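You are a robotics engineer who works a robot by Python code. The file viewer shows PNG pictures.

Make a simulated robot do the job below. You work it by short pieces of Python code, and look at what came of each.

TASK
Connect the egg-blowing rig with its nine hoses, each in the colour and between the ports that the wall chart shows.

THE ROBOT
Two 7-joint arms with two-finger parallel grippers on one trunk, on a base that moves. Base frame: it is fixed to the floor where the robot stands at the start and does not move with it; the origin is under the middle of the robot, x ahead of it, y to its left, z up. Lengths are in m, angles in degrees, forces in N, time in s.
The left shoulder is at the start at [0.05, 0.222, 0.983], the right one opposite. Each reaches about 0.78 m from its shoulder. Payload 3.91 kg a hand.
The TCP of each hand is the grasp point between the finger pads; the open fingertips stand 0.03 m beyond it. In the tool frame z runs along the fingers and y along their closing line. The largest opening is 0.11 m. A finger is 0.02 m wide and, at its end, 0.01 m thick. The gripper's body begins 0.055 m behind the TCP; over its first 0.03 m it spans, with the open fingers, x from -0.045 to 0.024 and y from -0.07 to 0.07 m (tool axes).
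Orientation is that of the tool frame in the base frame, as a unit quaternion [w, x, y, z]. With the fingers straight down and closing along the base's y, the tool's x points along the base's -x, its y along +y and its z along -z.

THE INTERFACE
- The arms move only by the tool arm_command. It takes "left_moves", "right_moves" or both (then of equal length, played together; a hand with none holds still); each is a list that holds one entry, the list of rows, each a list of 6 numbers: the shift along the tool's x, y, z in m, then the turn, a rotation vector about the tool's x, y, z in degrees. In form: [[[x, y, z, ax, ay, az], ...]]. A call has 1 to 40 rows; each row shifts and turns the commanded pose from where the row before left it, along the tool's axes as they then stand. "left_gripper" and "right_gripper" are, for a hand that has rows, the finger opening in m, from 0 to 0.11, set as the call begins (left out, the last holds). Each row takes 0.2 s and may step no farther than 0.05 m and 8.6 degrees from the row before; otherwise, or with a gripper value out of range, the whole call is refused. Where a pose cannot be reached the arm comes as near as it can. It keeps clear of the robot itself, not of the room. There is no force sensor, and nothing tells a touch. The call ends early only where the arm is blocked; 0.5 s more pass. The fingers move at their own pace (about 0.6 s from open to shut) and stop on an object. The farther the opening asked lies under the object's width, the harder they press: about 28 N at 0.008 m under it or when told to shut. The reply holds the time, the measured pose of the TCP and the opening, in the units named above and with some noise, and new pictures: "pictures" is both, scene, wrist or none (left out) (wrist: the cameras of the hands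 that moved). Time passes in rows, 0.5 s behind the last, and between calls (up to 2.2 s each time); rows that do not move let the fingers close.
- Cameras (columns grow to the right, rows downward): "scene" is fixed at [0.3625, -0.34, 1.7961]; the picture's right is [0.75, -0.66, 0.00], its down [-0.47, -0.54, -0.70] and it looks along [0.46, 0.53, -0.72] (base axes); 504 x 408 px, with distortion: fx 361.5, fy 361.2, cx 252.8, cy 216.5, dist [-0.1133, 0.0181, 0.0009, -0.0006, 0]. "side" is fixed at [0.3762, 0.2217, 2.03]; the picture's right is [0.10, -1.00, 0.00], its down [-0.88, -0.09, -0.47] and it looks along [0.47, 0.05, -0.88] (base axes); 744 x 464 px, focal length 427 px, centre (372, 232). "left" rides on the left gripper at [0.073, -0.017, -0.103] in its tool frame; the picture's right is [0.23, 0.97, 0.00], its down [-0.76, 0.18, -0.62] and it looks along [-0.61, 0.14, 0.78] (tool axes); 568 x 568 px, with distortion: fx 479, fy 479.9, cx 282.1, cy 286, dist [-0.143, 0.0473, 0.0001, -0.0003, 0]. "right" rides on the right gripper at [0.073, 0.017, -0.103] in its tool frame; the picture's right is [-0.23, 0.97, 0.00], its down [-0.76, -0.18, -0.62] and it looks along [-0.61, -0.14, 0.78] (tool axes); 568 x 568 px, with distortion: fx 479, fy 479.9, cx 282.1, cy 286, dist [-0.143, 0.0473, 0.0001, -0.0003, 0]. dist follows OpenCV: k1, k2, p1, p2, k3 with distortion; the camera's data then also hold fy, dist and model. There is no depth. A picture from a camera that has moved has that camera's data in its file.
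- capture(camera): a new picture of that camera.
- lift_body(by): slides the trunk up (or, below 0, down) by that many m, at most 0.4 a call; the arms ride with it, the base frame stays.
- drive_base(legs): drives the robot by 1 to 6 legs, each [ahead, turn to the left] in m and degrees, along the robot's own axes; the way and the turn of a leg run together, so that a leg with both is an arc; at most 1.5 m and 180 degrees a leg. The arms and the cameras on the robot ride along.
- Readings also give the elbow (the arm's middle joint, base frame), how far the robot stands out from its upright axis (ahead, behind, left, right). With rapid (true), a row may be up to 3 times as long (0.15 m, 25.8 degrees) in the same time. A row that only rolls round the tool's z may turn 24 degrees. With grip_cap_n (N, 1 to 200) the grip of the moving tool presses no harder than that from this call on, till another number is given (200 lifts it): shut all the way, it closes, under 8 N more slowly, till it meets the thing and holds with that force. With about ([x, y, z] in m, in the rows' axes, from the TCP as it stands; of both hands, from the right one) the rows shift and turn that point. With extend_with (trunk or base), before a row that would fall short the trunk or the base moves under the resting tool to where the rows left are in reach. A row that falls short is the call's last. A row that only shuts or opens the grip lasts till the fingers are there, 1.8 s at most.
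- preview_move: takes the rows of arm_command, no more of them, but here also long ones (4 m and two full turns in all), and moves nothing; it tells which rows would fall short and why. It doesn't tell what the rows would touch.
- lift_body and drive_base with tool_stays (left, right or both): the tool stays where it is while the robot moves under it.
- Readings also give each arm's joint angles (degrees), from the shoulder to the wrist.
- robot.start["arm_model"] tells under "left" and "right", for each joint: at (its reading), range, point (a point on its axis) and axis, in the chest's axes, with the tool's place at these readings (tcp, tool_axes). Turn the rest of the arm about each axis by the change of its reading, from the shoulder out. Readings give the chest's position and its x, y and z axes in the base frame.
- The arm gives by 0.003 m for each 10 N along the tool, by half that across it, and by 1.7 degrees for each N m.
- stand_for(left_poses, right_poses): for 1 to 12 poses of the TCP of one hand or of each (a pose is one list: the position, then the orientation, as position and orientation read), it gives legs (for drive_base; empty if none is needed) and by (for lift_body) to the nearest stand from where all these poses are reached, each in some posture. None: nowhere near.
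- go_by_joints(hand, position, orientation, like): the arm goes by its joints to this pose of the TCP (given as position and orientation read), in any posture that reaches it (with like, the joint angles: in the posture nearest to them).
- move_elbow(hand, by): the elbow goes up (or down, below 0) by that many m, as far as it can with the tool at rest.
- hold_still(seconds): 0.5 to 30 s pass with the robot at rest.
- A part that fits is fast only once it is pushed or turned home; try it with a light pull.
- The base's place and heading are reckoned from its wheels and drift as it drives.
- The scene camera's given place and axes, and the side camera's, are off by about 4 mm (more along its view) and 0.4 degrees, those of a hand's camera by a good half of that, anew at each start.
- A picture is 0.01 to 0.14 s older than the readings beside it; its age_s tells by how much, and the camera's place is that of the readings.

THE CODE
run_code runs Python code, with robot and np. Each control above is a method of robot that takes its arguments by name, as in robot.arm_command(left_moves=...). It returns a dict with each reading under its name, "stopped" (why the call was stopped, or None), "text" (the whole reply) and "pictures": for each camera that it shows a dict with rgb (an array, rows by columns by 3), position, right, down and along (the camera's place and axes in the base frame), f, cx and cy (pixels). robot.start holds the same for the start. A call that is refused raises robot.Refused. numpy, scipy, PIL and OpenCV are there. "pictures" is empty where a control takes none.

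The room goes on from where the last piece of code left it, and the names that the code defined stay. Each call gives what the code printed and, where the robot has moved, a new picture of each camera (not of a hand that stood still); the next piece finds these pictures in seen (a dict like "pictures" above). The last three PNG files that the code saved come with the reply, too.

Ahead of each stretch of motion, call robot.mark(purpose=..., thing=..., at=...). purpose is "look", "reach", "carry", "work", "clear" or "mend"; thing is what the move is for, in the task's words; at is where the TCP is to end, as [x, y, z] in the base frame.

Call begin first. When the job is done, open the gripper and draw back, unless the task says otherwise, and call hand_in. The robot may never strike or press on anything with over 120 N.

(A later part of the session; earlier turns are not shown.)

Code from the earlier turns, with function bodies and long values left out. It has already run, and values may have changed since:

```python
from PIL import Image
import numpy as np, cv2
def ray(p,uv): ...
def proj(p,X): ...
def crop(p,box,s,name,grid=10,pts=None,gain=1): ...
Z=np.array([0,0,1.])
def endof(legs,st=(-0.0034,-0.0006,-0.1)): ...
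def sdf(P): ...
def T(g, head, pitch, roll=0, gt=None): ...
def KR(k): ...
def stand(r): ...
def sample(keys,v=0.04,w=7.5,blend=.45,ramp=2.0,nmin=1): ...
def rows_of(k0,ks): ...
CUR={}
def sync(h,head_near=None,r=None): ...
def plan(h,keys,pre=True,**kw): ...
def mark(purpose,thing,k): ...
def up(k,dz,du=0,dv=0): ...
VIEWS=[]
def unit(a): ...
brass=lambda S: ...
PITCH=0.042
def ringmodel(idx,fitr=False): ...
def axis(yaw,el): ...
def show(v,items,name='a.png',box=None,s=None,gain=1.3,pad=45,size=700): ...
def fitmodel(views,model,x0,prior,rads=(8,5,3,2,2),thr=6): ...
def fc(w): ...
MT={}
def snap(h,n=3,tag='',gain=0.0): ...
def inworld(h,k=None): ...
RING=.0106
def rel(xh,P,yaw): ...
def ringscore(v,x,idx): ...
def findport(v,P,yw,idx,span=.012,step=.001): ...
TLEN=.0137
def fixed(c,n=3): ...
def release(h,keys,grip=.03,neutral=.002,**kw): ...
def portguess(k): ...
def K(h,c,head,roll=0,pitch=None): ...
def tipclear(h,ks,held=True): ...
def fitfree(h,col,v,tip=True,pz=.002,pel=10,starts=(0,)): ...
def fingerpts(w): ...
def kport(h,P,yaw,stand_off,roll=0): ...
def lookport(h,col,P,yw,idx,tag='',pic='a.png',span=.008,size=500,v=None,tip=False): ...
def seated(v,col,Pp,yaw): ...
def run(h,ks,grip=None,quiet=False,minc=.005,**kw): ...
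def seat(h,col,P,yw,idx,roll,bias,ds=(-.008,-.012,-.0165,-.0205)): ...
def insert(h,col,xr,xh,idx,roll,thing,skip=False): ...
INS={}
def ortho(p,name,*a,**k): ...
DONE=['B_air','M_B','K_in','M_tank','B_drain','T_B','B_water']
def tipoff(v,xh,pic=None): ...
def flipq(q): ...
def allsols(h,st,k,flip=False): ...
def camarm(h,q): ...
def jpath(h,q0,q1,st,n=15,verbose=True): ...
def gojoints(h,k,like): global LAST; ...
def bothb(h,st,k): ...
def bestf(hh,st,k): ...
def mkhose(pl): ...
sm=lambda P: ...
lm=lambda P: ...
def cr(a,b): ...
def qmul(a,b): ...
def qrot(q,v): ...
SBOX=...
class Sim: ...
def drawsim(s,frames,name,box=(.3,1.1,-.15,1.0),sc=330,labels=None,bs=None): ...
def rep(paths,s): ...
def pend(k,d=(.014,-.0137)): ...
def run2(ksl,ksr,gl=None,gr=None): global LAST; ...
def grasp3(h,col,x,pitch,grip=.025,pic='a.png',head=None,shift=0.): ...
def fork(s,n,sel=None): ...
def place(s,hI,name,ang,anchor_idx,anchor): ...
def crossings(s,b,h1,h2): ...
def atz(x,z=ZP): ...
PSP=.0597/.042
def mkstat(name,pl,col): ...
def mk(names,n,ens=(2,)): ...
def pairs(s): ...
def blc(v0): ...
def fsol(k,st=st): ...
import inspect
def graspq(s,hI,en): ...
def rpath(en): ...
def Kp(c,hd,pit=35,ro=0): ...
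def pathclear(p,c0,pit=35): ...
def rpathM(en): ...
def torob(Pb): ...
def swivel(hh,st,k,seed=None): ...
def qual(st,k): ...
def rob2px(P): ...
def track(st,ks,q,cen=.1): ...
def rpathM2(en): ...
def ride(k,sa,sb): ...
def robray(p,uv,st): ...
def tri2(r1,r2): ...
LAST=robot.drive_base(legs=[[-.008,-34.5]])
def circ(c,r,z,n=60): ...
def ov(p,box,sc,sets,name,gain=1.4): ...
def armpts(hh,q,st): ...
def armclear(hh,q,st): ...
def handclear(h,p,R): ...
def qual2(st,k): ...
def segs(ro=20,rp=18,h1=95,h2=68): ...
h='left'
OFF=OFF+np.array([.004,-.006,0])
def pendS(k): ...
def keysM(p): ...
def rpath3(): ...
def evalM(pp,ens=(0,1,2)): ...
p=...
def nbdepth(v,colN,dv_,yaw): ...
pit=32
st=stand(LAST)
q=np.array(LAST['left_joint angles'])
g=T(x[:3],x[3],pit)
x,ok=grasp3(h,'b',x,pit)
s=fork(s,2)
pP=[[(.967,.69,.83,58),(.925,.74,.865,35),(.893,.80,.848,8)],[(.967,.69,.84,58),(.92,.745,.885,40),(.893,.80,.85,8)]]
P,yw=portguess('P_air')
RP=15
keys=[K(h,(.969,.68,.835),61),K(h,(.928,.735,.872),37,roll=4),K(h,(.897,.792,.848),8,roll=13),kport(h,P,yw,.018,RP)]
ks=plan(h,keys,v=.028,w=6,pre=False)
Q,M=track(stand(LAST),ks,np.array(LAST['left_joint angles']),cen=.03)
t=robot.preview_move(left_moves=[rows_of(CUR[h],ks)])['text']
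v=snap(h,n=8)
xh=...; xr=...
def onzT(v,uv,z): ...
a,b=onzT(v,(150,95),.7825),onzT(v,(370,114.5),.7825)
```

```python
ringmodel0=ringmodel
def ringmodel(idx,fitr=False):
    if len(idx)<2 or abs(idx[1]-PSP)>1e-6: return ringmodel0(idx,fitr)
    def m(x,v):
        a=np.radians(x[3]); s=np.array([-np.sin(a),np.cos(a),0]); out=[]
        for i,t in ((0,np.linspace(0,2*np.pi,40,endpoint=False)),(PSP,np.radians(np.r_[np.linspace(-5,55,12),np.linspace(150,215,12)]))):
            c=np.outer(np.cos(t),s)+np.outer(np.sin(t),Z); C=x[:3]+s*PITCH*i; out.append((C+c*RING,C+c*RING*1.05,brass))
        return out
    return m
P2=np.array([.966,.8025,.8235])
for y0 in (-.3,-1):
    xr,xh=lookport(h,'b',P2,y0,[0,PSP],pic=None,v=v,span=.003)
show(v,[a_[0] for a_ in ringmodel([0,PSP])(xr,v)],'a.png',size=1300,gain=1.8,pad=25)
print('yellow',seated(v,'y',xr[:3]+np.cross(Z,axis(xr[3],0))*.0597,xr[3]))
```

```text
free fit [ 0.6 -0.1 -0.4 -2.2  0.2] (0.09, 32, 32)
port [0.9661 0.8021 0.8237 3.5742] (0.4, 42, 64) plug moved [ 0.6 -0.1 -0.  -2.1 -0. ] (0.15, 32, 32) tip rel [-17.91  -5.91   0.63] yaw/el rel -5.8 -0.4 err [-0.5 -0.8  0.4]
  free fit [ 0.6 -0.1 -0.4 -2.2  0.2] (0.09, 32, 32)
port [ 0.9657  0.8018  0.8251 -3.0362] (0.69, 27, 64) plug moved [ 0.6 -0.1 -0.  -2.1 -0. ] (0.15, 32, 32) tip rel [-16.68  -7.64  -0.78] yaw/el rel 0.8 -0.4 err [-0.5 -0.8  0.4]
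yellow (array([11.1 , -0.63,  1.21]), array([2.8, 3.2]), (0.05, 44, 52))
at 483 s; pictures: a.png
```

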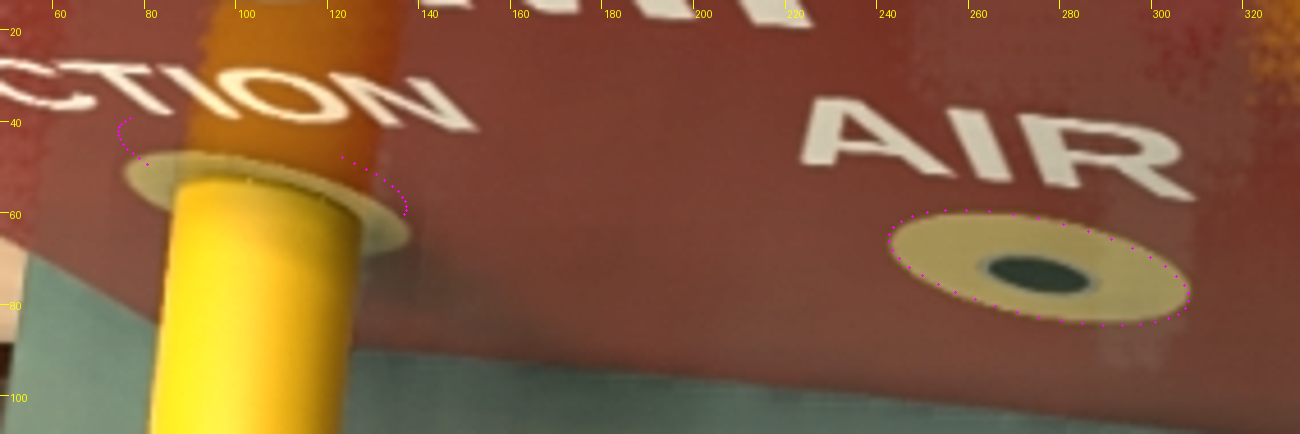

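```python
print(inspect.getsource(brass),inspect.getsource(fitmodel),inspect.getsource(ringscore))
def greenf(S): return S[...,1]*1.0
def ringmodel(idx,fitr=False):
    if len(idx)<2 or abs(idx[1]-PSP)>1e-6: return ringmodel0(idx,fitr)
    def m(x,v):
        a=np.radians(x[3]); s=np.array([-np.sin(a),np.cos(a),0]); out=[]
        for i,t in ((0,np.linspace(0,2*np.pi,40,endpoint=False)),(PSP,np.radians(np.r_[np.linspace(-5,55,12),np.linspace(150,215,12)]))):
            c=np.outer(np.cos(t),s)+np.outer(np.sin(t),Z); C=x[:3]+s*PITCH*i; out.append((C+c*RING,C+c*RING*1.05,greenf))
        return out
    return m
for y0 in (-.3,-1,.5):
    xr,xh=lookport(h,'b',P2,y0,[0,PSP],pic=None,v=v,span=.003)
show(v,[a_[0] for a_ in ringmodel([0,PSP])(xr,v)],'a.png',size=1300,gain=1.8,pad=25)
print('yellow',seated(v,'y',xr[:3]+np.cross(Z,axis(xr[3],0))*.0597,xr[3]))
```

```text
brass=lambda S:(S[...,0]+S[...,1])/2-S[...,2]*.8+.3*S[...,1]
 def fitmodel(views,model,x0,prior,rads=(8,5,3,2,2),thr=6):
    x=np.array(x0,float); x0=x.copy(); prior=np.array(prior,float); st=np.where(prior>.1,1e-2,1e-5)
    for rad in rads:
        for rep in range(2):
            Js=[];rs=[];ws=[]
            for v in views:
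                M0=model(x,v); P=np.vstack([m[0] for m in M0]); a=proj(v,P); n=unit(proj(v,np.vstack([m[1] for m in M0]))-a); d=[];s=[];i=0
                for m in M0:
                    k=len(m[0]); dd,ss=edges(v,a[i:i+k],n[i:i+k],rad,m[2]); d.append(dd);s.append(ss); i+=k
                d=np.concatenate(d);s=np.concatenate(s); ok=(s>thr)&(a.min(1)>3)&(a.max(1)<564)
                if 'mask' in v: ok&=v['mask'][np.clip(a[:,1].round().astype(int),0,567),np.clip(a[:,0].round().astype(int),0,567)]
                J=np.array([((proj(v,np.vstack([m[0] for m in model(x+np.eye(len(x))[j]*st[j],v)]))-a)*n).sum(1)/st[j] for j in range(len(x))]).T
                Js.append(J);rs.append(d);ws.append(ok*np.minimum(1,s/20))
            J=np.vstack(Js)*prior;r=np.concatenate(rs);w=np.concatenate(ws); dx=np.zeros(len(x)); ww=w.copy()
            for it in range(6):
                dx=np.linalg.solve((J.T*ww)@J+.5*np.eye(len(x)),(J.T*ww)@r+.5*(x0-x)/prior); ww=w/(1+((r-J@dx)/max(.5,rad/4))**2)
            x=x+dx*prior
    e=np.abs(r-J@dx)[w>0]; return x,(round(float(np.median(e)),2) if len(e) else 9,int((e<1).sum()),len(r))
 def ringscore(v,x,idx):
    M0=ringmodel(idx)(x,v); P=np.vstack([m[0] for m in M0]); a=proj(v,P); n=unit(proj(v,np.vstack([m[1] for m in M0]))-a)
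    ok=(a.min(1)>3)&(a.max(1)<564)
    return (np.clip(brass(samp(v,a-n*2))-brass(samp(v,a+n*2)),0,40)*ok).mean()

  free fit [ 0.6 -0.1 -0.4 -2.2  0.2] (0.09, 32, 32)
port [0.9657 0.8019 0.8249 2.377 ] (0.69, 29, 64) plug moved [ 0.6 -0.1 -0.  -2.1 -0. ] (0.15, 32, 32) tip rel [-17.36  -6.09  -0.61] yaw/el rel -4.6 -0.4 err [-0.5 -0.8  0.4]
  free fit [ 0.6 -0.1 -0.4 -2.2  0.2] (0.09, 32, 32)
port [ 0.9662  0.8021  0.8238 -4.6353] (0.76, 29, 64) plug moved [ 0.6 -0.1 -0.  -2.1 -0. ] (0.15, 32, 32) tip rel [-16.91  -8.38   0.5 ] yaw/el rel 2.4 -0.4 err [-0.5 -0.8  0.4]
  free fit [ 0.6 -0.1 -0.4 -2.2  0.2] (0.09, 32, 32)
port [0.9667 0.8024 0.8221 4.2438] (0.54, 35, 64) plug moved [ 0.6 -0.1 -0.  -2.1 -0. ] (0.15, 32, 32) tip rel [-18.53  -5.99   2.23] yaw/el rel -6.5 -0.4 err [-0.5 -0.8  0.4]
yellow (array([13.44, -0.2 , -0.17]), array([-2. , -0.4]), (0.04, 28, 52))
at 483 s; pictures: a.png
```

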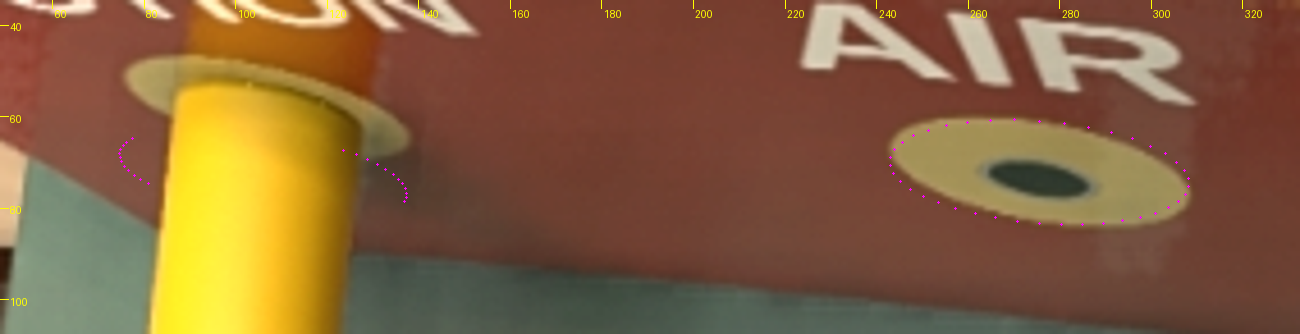

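```python
def ringmodel(idx,fitr=False):
    pump=len(idx)>1 and abs(idx[1]-PSP)<1e-6
    def m(x,v):
        a=np.radians(x[3]); s=np.array([-np.sin(a),np.cos(a),0]); out=[]
        for i in idx:
            t=np.radians(np.r_[np.linspace(-5,55,12),np.linspace(150,215,12)]) if pump and i else np.linspace(0,2*np.pi,40,endpoint=False)
            c=np.outer(np.cos(t),s)+np.outer(np.sin(t),Z); tg=np.outer(-np.sin(t),s)+np.outer(np.cos(t),Z); C=x[:3]+s*PITCH*i; Pq=C+c*RING
            a0=proj(v,Pq); tt=unit(proj(v,Pq+tg*1e-4)-a0); n2=np.c_[tt[:,1],-tt[:,0]]; n2*=np.sign((n2*(a0-proj(v,C))).sum(1))[:,None]
            out.append((Pq,Pq+3e-4*(np.outer(n2[:,0],v['right'])+np.outer(n2[:,1],v['down'])),greenf if pump else brass))
        return out
    return m
for y0 in (-.3,-1,.5):
    xr,xh=lookport(h,'b',P2,y0,[0,PSP],pic=None,v=v,span=.003)
show(v,[a_[0] for a_ in ringmodel([0,PSP])(xr,v)],'a.png',size=1300,gain=1.8,pad=25)
print('yellow',seated(v,'y',xr[:3]+np.cross(Z,axis(xr[3],0))*.0597,xr[3]))
```

```text
free fit [ 0.6 -0.1 -0.4 -2.2  0.2] (0.09, 32, 32)
port [ 0.9665  0.8022  0.8228 -0.5583] (0.07, 64, 64) plug moved [ 0.6 -0.1 -0.  -2.1 -0. ] (0.15, 32, 32) tip rel [-17.76  -7.32   1.49] yaw/el rel -1.7 -0.4 err [-0.5 -0.8  0.4]
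  free fit [ 0.6 -0.1 -0.4 -2.2  0.2] (0.09, 32, 32)
port [ 0.9665  0.8022  0.8228 -0.5585] (0.07, 64, 64) plug moved [ 0.6 -0.1 -0.  -2.1 -0. ] (0.15, 32, 32) tip rel [-17.76  -7.32   1.49] yaw/el rel -1.7 -0.4 err [-0.5 -0.8  0.4]
  free fit [ 0.6 -0.1 -0.4 -2.2  0.2] (0.09, 32, 32)
port [ 0.9665  0.8022  0.8228 -0.5581] (0.07, 64, 64) plug moved [ 0.6 -0.1 -0.  -2.1 -0. ] (0.15, 32, 32) tip rel [-17.76  -7.32   1.49] yaw/el rel -1.7 -0.4 err [-0.5 -0.8  0.4]
yellow (array([13.4 ,  0.12,  0.59]), array([1.4, 1.5]), (0.05, 46, 52))
at 483 s; pictures: a.png
```

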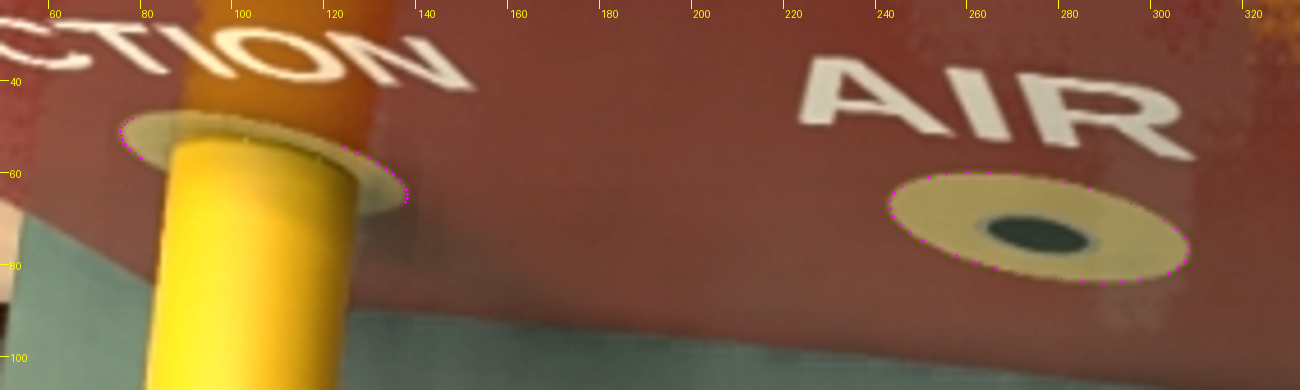

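```python
AIM=.0004
ok=insert(h,'b',xr,xh,[0,PSP],RP,'blue hose plug into pump air port')
```

```text
port [ 0.9652  0.8016  0.8231 -0.4777] (0.07, 61, 64) plug moved [-0.  -0.  -0.  -0.1 -0. ] (0.06, 31, 32) tip rel [-0.79  0.45  0.04] yaw/el rel -0.2 -0.0 err [0.8 0.3 1. ]
port [ 0.9704  0.8005  0.8232 -0.5842] (0.12, 61, 64) plug moved [-0.  -0.  -0.  -0.2 -0. ] (0.1, 31, 32) tip rel [-0.67  0.87  0.26] yaw/el rel -0.2 -0.1 err [-3.5  1.3  0.3]
NOT IN
at 488 s; pictures: scene, left, side, a.png
```

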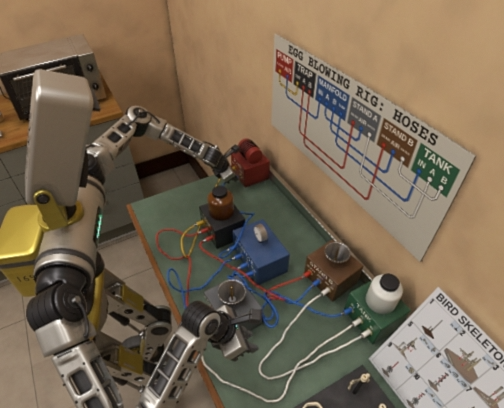

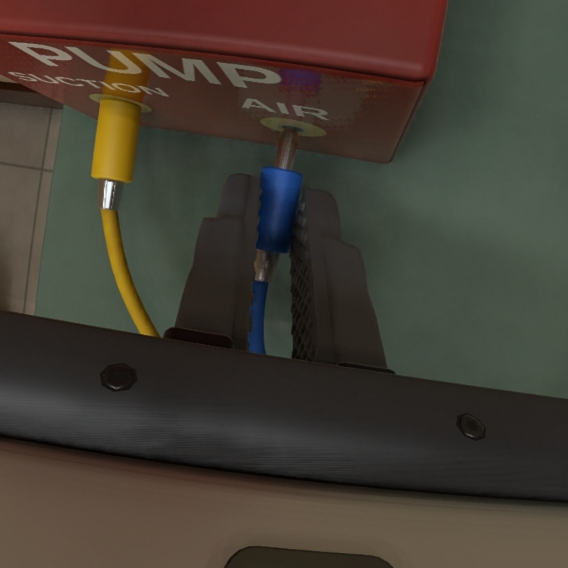

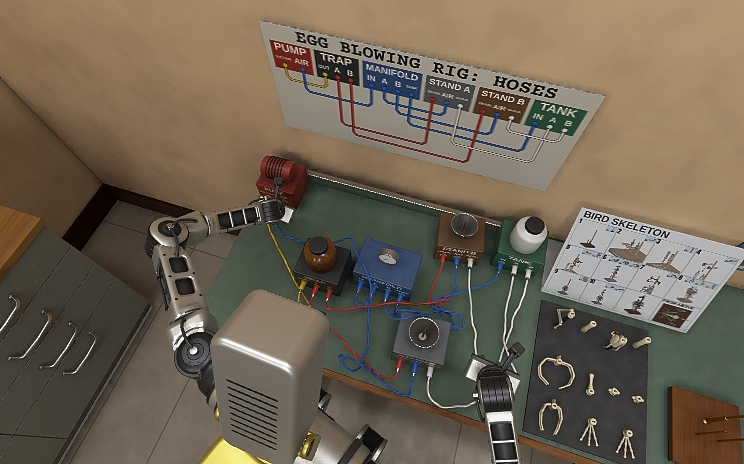

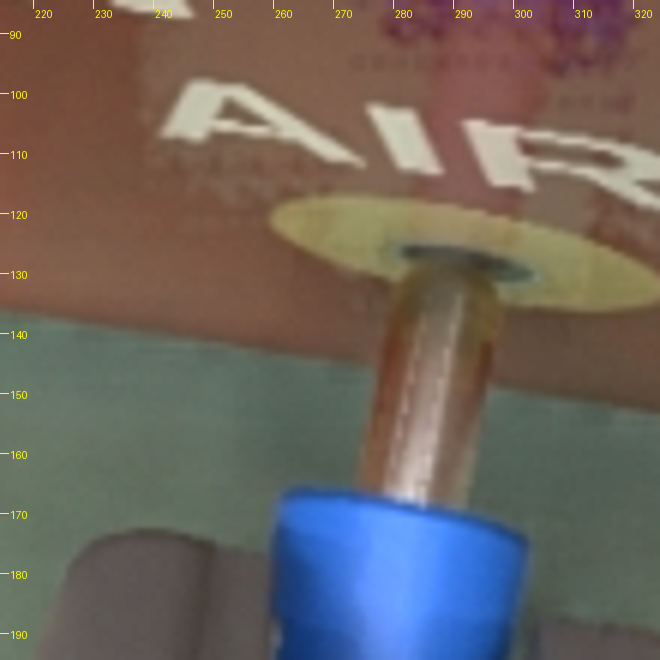

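```python
vC=VIEWS[-1]
cands_=[(i,np.round(v['cmd'][:3],4),np.round(v['err'][:3]*1e3,1)) for i,v in enumerate(VIEWS) if v['h']=='left' and abs(v['cmd'][1]-.43)<.004]; print(cands_)
iM=[i for i,c,e in cands_ if abs(e[0]+5.9)<.3][0]; vM=VIEWS[iM]
print(findport(vM,np.array([.7729,.4304,.8228]),-.8,[-2,-1,0,1],.003))
v8=snap(h,n=8)
for pz,pel in ((.0003,.3),(.002,.3),(.0003,10),(.002,10)):
    for tip in (False,True):
        hn,d,e2,sh=fitfree(h,'b',v8,tip,pz=pz,pel=pel,starts=(0,-6,6) if pel>1 else (0,)); print(pz,pel,tip,d,e2)
im=Image.new('RGB',(1400,1000)); im.paste(crop(v8,(240,105,330,295),5.2,None,gain=2.2),(0,0)); im.paste(crop(vM,(240,105,330,295),5.2,None,gain=2.2),(470,0))
vG=[v for v in VIEWS if v['h']=='left' and abs(v['cmd'][3]-60)<2][-1]; im.paste(crop(vG,(240,105,330,295),5.2,None,gain=2.2),(940,0)); im.save('a.png')
```

```text
[(192, array([0.7107, 0.4308, 0.8457]), array([ 0. ,  0. , -1.2])), (193, array([0.7107, 0.4308, 0.8457]), array([ 0. ,  0.1, -0.3])), (194, array([0.7107, 0.4308, 0.8457]), array([ 0. ,  0.1, -0.3])), (195, array([0.7218, 0.4307, 0.8472]), array([-1.3, -0.9, -0.8])), (196, array([0.7298, 0.431 , 0.8474]), array([-5.9, -0.7,  0.9])), (197, array([0.7298, 0.4312, 0.8462]), array([-3.9, -1. , -0.6])), (198, array([0.7458, 0.4308, 0.8462]), array([-9.1, -0.7, -0.1])), (199, array([0.7483, 0.4308, 0.8462]), array([-11.4,  -0.3,   0.5])), (200, array([0.7368, 0.431 , 0.8462]), array([-0.4, -0.8, -0.9]))]
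(array([ 0.773 ,  0.4304,  0.8229, -0.6555]), (0.13, 137, 160))
0.0003 0.3 False [-0.  -0.  -0.  -0.1 -0. ] (0.07, 31, 32)
0.0003 0.3 True [-0.  -0.  -0.   0.1  0. ] (0.07, 31, 41)
0.002 0.3 False [-0.  -0.1 -0.3 -0.2 -0. ] (0.06, 31, 32)
0.002 0.3 True [-0.  -0.1 -0.2 -0.1  0. ] (0.06, 31, 41)
0.0003 10 False [-0.1 -0.  -0.  -0.3 -1.2] (0.07, 31, 32)
0.0003 10 True [-0.  -0.  -0.   0.1  0.1] (0.07, 32, 41)
0.002 10 False [ 0.  -0.1 -0.3 -0.2  0.5] (0.05, 31, 32)
0.002 10 True [ 0.1 -0.  -0.2 -0.   2.7] (0.09, 32, 41)
at 493 s; pictures: a.png
```

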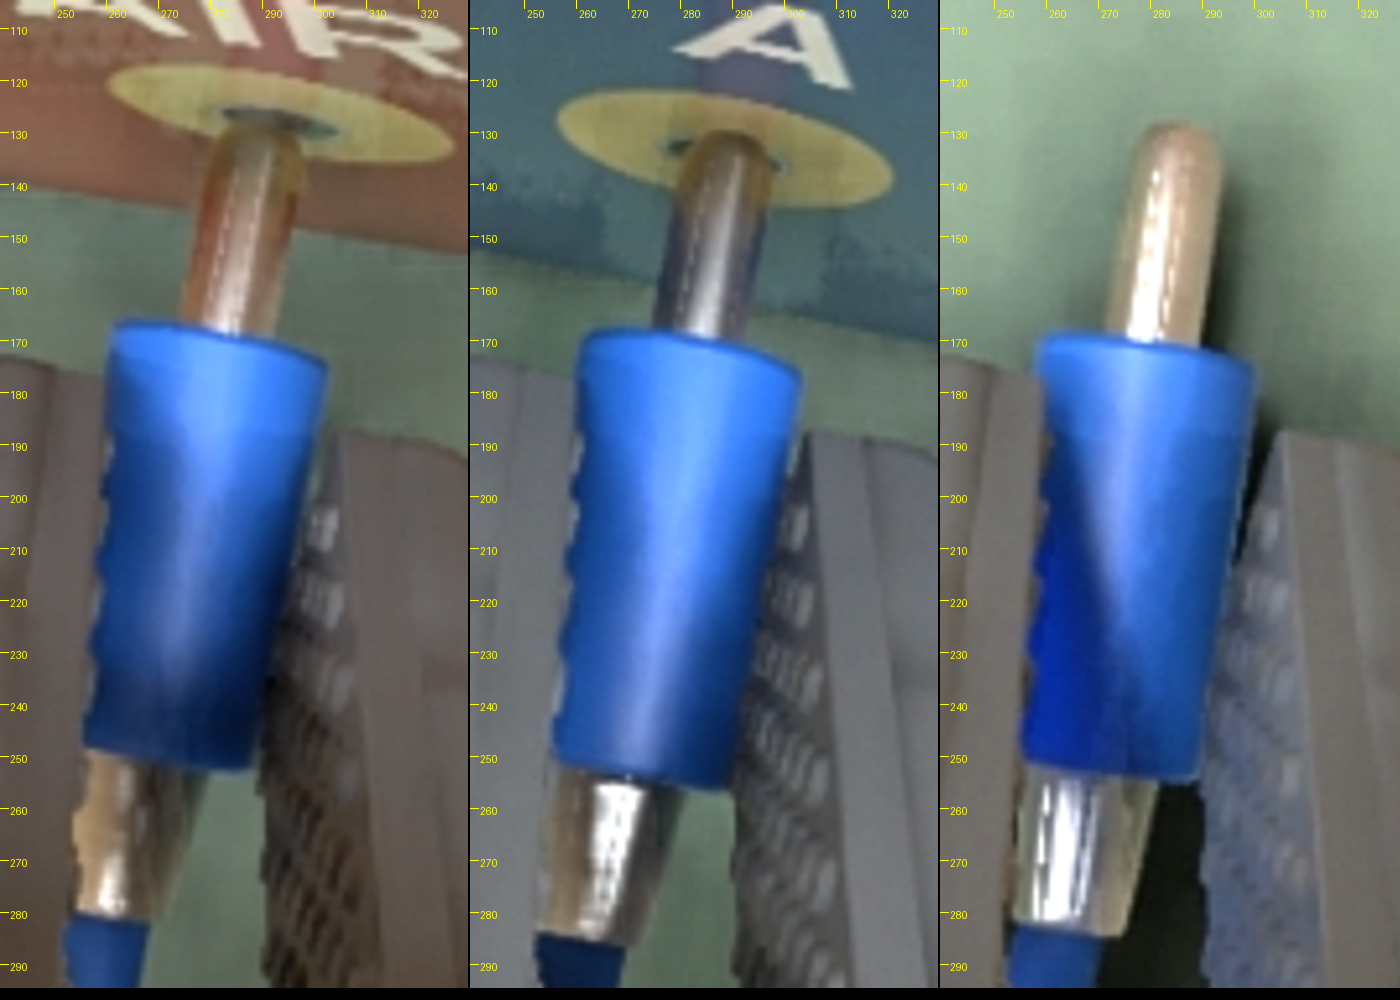

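```python
Pp,yw_=INS['P'].copy(),INS['yw']; s_=np.cross(Z,axis(yw_,0)); P2=Pp-s_*.0007+Z*.0011
mark('mend','blue hose plug into pump air port',kport(h,P2,yw_,-TLEN,RP))
run(h,[kport(h,(Pp+P2)/2,yw_,.0015,RP),kport(h,P2,yw_,.0022,RP),kport(h,P2,yw_,.0005,RP),kport(h,P2,yw_,-.0015,RP),kport(h,P2,yw_,-.004,RP)],quiet=True)
xr,xh=lookport(h,'b',P2,yw_,[0,PSP],pic=None,span=.005); r=rel(xh,xr[:3],xr[3]); INS.update(P=P2,r=r,xr=xr,xh=xh)
if r[0]<1.5:
    crop(VIEWS[-1],(215,85,325,195),6,'a.png',gain=2); print('NOT IN')
else:
    mark('work','blue hose plug into pump air port',kport(h,P2,yw_,-TLEN,RP)); ok=seat(h,'b',P2,yw_,[0,PSP],RP,r)
```

```text
port [ 0.9668  0.8008  0.8223 -0.5618] (0.11, 61, 64) plug moved [-0.1  0.  -0.  -0.1 -0. ] (0.06, 32, 32) tip rel [ 2.36 -0.04  2.23] yaw/el rel -0.1 -0.0 err [-0.1  0.8  0. ]
depth 12.93 (coarse 12.8) [-0.01  2.19] (0.12, 46, 64) slip -0.3 lag 7.3 err [-5.6  0.5  0.8]
depth 12.85 (coarse 12.8) [-0.05  2.16] (0.11, 53, 64) slip -0.2 lag -1.6 err [ 2.6  0.2 -0. ]
HOLDS 12.93 12.85
at 496 s; pictures: scene, left, side, a.png
```

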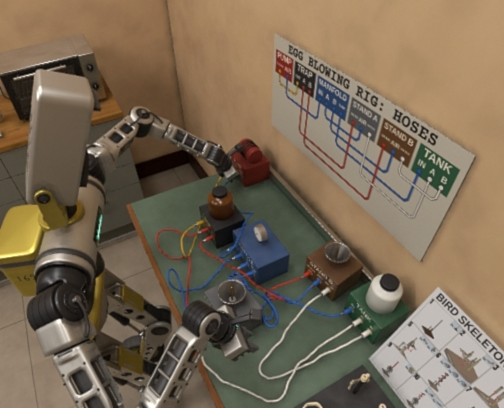

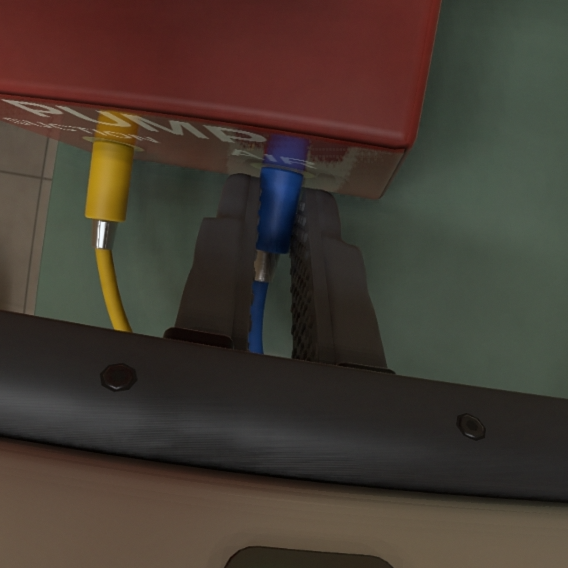

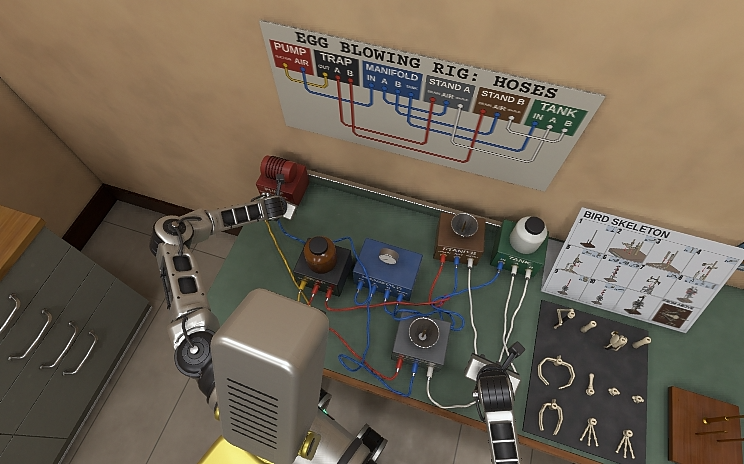

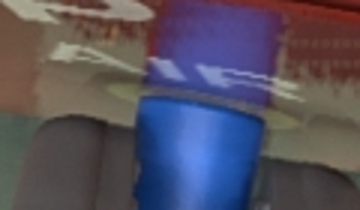

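```python
v=snap(h,n=8)
im=Image.new('RGB',(1400,560)); im.paste(crop(v,(245,145,325,205),9,None,gain=2),(680,0)); im.paste(crop(v,(75,115,150,175),9,None,gain=2),(0,0)); im.save('a.png')
xr,e=findport(v,INS['xr'][:3]+[-.003,0,0],-.56,[0,PSP],.003); print(xr,e)
print('yellow',seated(v,'y',xr[:3]+np.cross(Z,axis(xr[3],0))*.0597,xr[3]))
```

```text
[ 0.9636  0.8009  0.8226 -0.7121] (0.08, 46, 64)
yellow (array([13.13,  0.03,  0.64]), array([1.7, 1.3]), (0.03, 49, 52))
at 496 s; pictures: a.png
```

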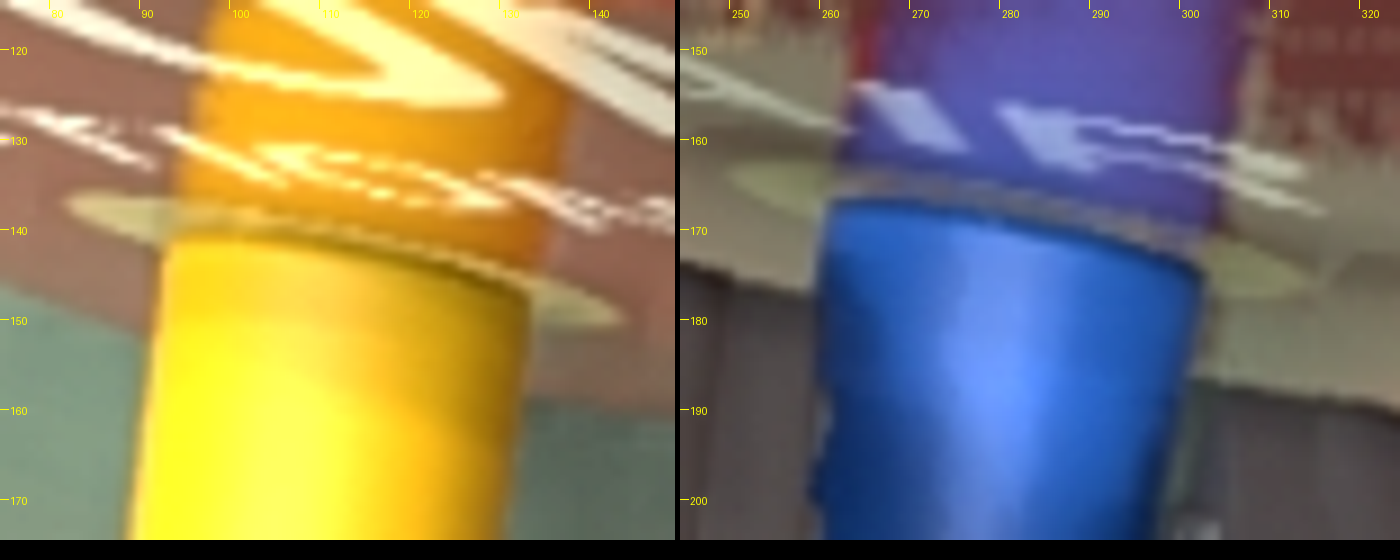

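```python
DONE.append('P_air'); print(len(DONE),DONE)
st0=stand(LAST); stE=endof([[-.15,0]],st0[:3])+(st0[3],); q0=np.array(LAST['left_joint angles'])
def camof(k):
    t,Rm=MT['left']; R=KR(k); q=dict(VIEWS[-1]); q['position']=k[:3]+R@t; q['right'],q['down'],q['along']=(R@Rm).T; return q
for fin in (np.r_[.80,.72,.985,-35,40,0],np.r_[.80,.72,.985,-20,40,0],np.r_[.80,.72,.985,-10,38,-12],np.r_[.79,.73,.985,-25,36,-10]):
    ks=release(h,[np.r_[.875,.785,.925,-4,33,8],fin],v=.035,w=7,neutral=.002); Q,M=track(st0,ks,q0,cen=.03)
    kE=ride(fin,st0,stE); c=camof(kE)
    print(fin,np.round(M.min(0)*[1,1e3,1]),tipclear(h,ks[3:],held=False),np.round(proj(c,np.array([portguess(k)[0]-[.013,0,0] for k in ('T_out','T_A','T_B','M_in','M_tank')]))).tolist())
```

```text
18 ['B_air', 'M_B', 'K_in', 'M_tank', 'B_drain', 'T_B', 'B_water', 'K_B', 'K_A', 'A_water', 'T_A', 'A_drain', 'T_out', 'P_suc', 'M_A', 'A_air', 'M_in', 'P_air']
rows 12 hand (np.float64(0.03), 'Pm2:cam', 0) arm 0.090 margin 1 bad [] q [  80.  100.  -87.  122.   82.  -43. -171.]
fingers/plug (0.02, 'P', 0)
[  0.8     0.72    0.985 -35.     40.      0.   ] [ 1. 90. 45.] 0.02 [[402.0, 125.0], [454.0, 105.0], [503.0, 86.0], [556.0, -14.0], [679.0, -54.0]]
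rows 11 hand (np.float64(0.03), 'Pm2:cam', 0) arm 0.090 margin 17 bad [] q [  82.   98.  -90.  127.   63.  -50. -142.]
fingers/plug (0.019, 'P', 0)
[  0.8     0.72    0.985 -20.     40.      0.   ] [17. 90. 46.] 0.019 [[435.0, 173.0], [491.0, 167.0], [542.0, 161.0], [616.0, 80.0], [741.0, 74.0]]
rows 11 hand (np.float64(0.03), 'Pm2:cam', 0) arm 0.090 margin 19 bad [] q [  83.   99.  -90.  125.   69.  -48. -132.]
fingers/plug (0.019, 'P', 0)
[  0.8     0.72    0.985 -10.     38.    -12.   ] [19. 90. 46.] 0.019 [[390.0, 193.0], [439.0, 198.0], [483.0, 203.0], [557.0, 144.0], [646.0, 165.0]]
rows 11 hand (np.float64(0.03), 'Pm2:cam', 0) arm 0.090 margin 9 bad [] q [  84.  101.  -89.  121.   88.  -47. -163.]
fingers/plug (0.021, 'P', 0)
[  0.79    0.73    0.985 -25.     36.    -10.   ] [ 9. 90. 46.] 0.021 [[392.0, 115.0], [442.0, 107.0], [488.0, 101.0], [552.0, 20.0], [654.0, 16.0]]
at 496 s; pictures: none, as the robot has not moved
```

```python
fin=np.r_[.80,.72,.985,-18,39,-8]
ks=release(h,[np.r_[.875,.785,.925,-4,33,8],fin],v=.035,w=7,neutral=.002)
t=robot.preview_move(left_moves=[rows_of(CUR[h],ks)])['text']; assert t.startswith('every'),t
mark('clear','blue hose at pump air port',ride(fin,st0,stE)); run(h,ks,grip=.04)
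st0=stand(LAST); qL=np.array(LAST['left_joint angles']); qR=np.array(LAST['right_joint angles']); w=9
for f in np.linspace(0,1,6):
    s_=endof([[-.15*f,0]],st0[:3])+(st0[3],)
    for hh,q_ in (('left',qL),('right',qR)):
        k=ride(CUR[hh],st0,s_); w=min(w,sdf(fingerpts(.04)@KR(k).T+k[:3]-OFF)[0].min(),handclear(hh,k[:3]-OFF,KR(k))[0],armclear(hh,q_,s_))
print('least room on the way back',w); assert w>.03
LAST=robot.drive_base(legs=[[-.15,0]]); print(LAST['stopped'],stand(LAST),LAST['time'])
for hh in CUR: print(sync(hh))
vL=snap('left',n=6); vR=snap('right',n=6)
ps=fixed('side',10); pc=fixed('scene',10)
crop(ps,(235,135,560,425),4.4,'a.png',gain=1.3,grid=0); crop(pc,(140,130,420,408),4.4,'b.png',gain=1.3,grid=0); crop(vL,(300,60,568,330),4,'c.png',gain=1.7,grid=0)
```

```text
rows 11 hand (np.float64(0.03), 'Pm2:cam', 0) arm 0.090 margin 20 bad [] q [  83.   99.  -90.  124.   72.  -46. -144.]
t=498.9 err mm [-1.   1.1  3.5] deg [-0.08 -0.21  0.02] w=0.0404 q=[104.4, 100.1, -108.5, 124.3, 72.1, -49.9, -146.3] zc=1.1602 stop=None
least room on the way back 0.05365218204682731
None (np.float64(0.13578685242559763), np.float64(0.5291736016737314), np.float64(-19.339781555235515), np.float64(1.1614)) 500.5
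[ 0.4545  0.138   0.9759 -8.3589 29.5968 -0.1461]
[  0.6551   0.7687   0.987  -18.2623  39.047   -8.0937]
at 500 s; pictures: scene, right, left, side, a.png, b.png, c.png
```

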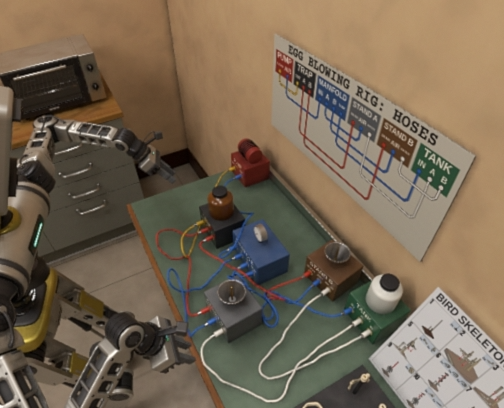

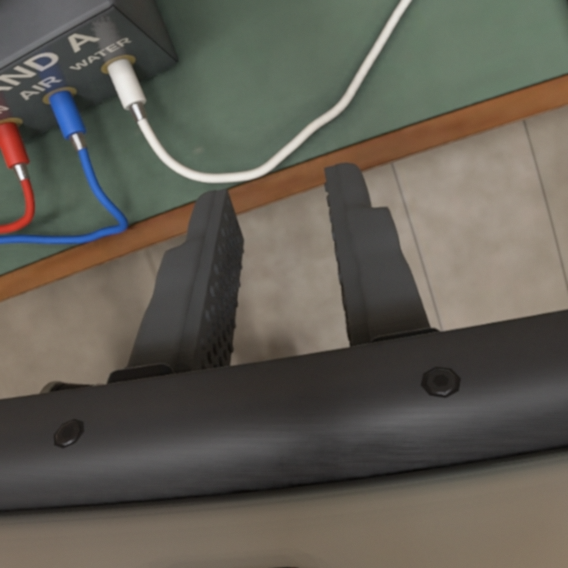

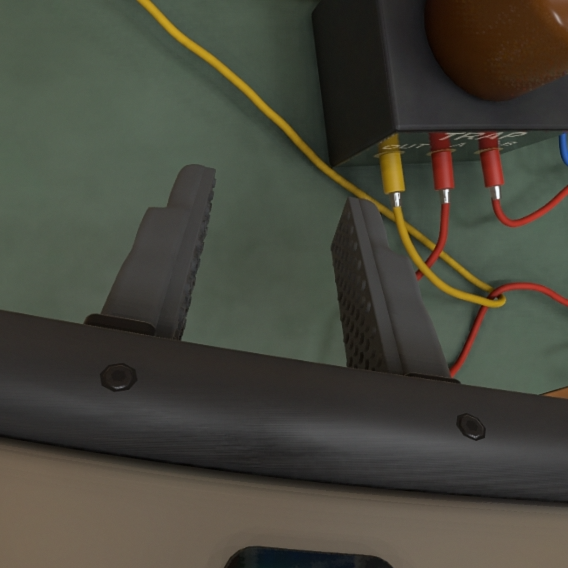

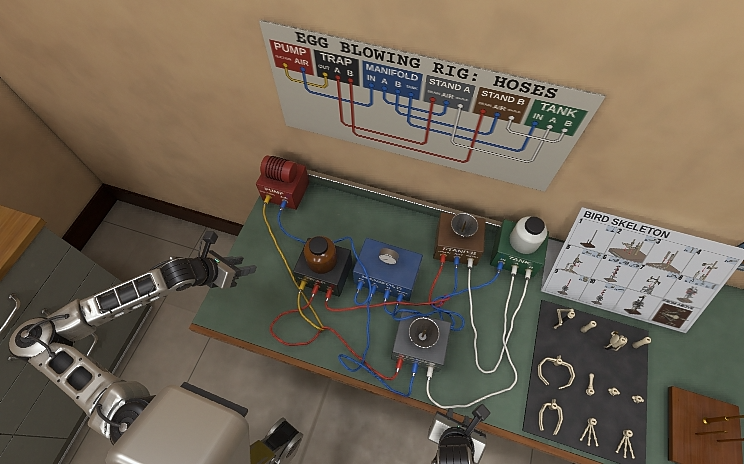

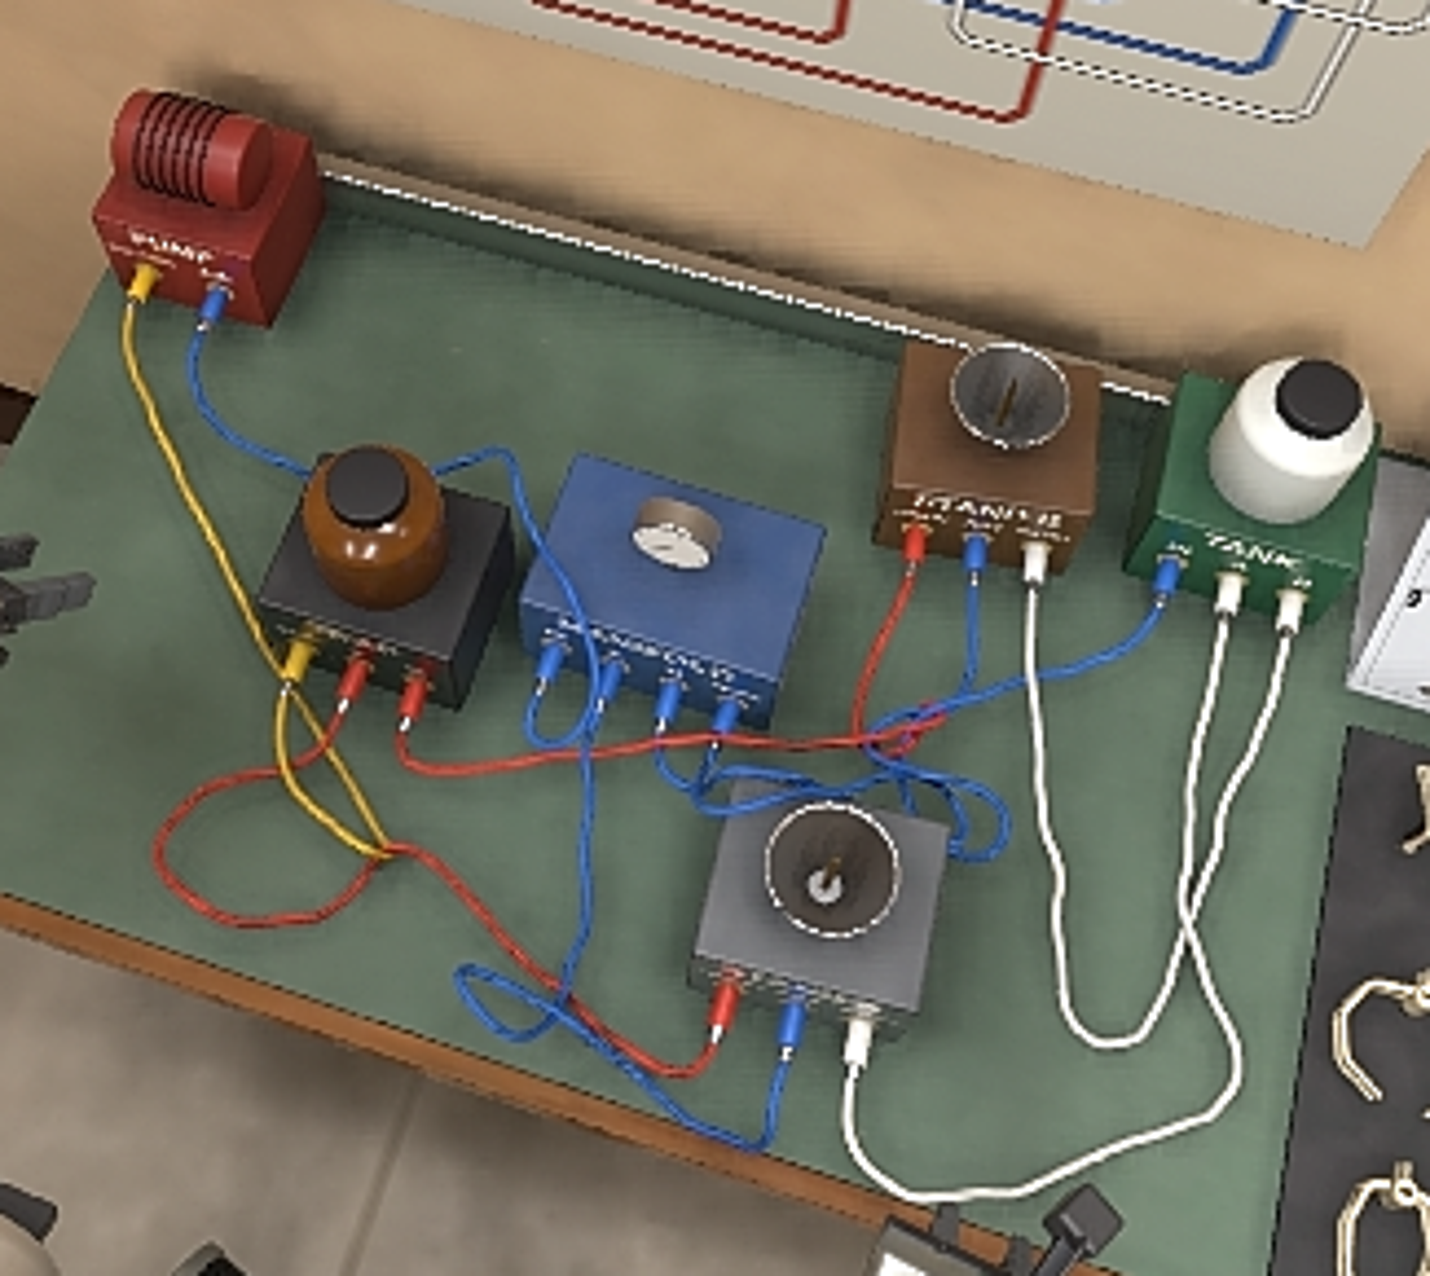

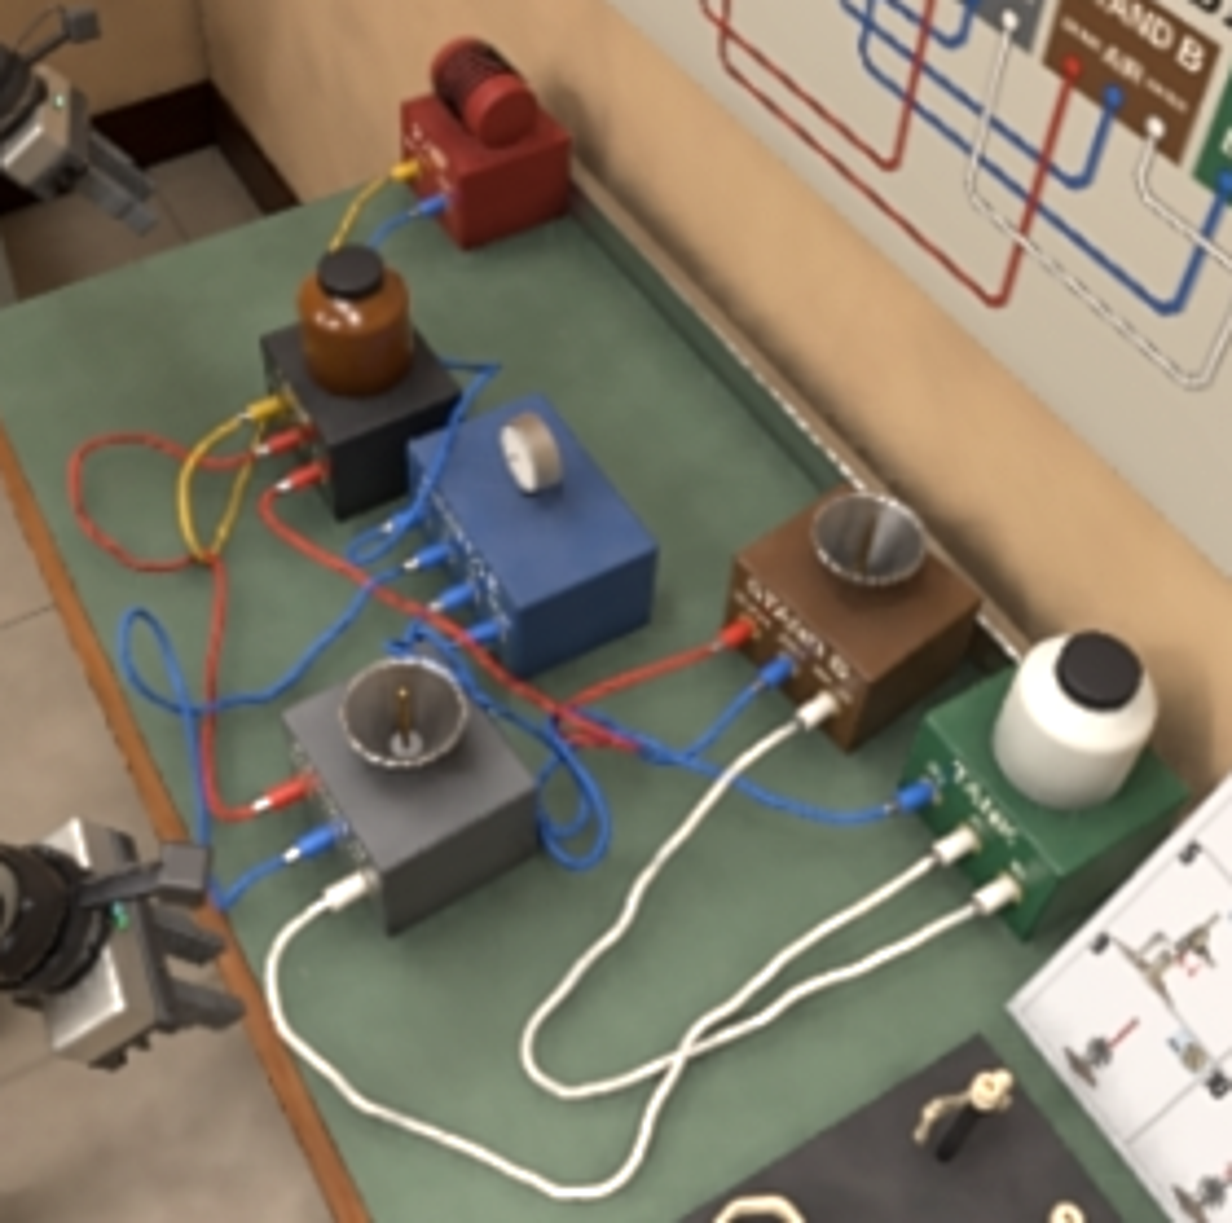

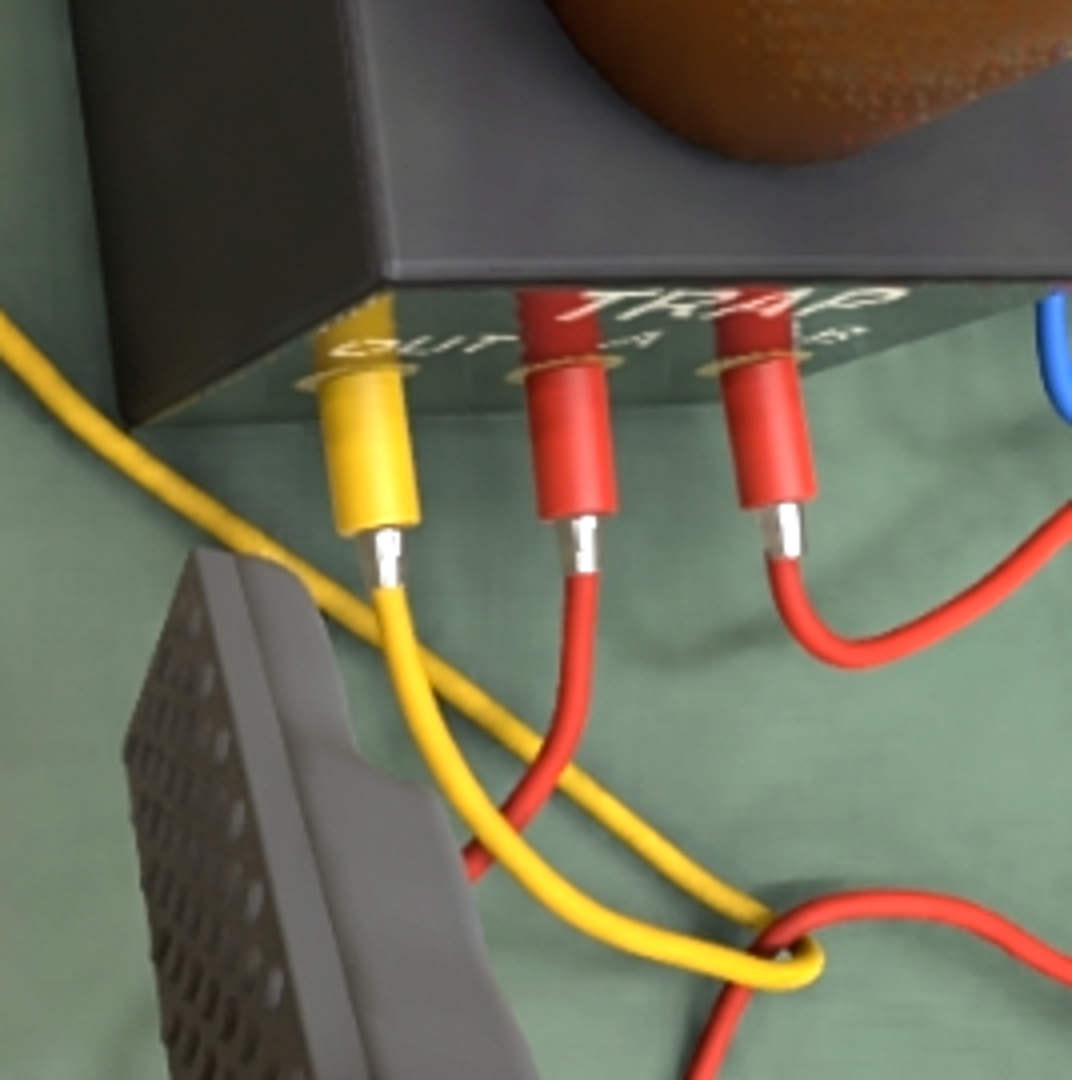

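```python
vM=VIEWS[194]; xr,e=findport(vM,np.array([.767,.43,.8236]),-1.2,[-2,-1,0,1],.003); s_=np.cross(Z,axis(xr[3],0))
for nm,i in (('M_B',-1),('M_tank',-2)): print(nm,seated(vM,'b',xr[:3]+s_*.042*i,xr[3]))
xr,e=findport(vL,portguess('T_A')[0],-.6,[-1,0,1],.012); print('trap',xr,e); s_=np.cross(Z,axis(xr[3],0))
for nm,c,i in (('T_out','y',1),('T_A','r',0),('T_B','r',-1)): print(nm,seated(vL,c,xr[:3]+s_*.042*i,xr[3]))
ortho(ps,'a.png',u0=.86,u1=1.02,v0=-.06,v1=.32,z=.8235,s=3600,gain=1.2,step=.02)
s0=robot.start['pictures']['side']; im=Image.new('RGB',(1380,840)); im.paste(crop(s0,(514,184,744,464),3,None,grid=0,gain=1.2),(0,0)); im.paste(crop(ps,(514,184,744,464),3,None,grid=0,gain=1.2),(690,0)); im.save('b.png')
crop(ps,(255,15,610,195),4,'c.png',grid=0,gain=1.2)
```

```text
M_B (array([12.91,  0.03,  0.05]), array([1.6, 0.4]), (0.05, 49, 52))
M_tank (array([13.46, -0.4 , -0.11]), array([-1.3, -0.5]), (0.05, 49, 52))
trap [ 0.7231  0.5878  0.837  -1.1911] (0.64, 59, 120)
T_out (array([14.87,  0.35, -0.11]), array([ 0.3, -0.3]), (0.05, 14, 52))
T_A (array([15.64,  1.1 ,  0.17]), array([-1. ,  0.4]), (0.1, 13, 52))
T_B (array([16.62,  1.14,  0.06]), array([-0.2,  0.2]), (0.2, 13, 52))
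at 500 s; pictures: a.png, b.png, c.png
```

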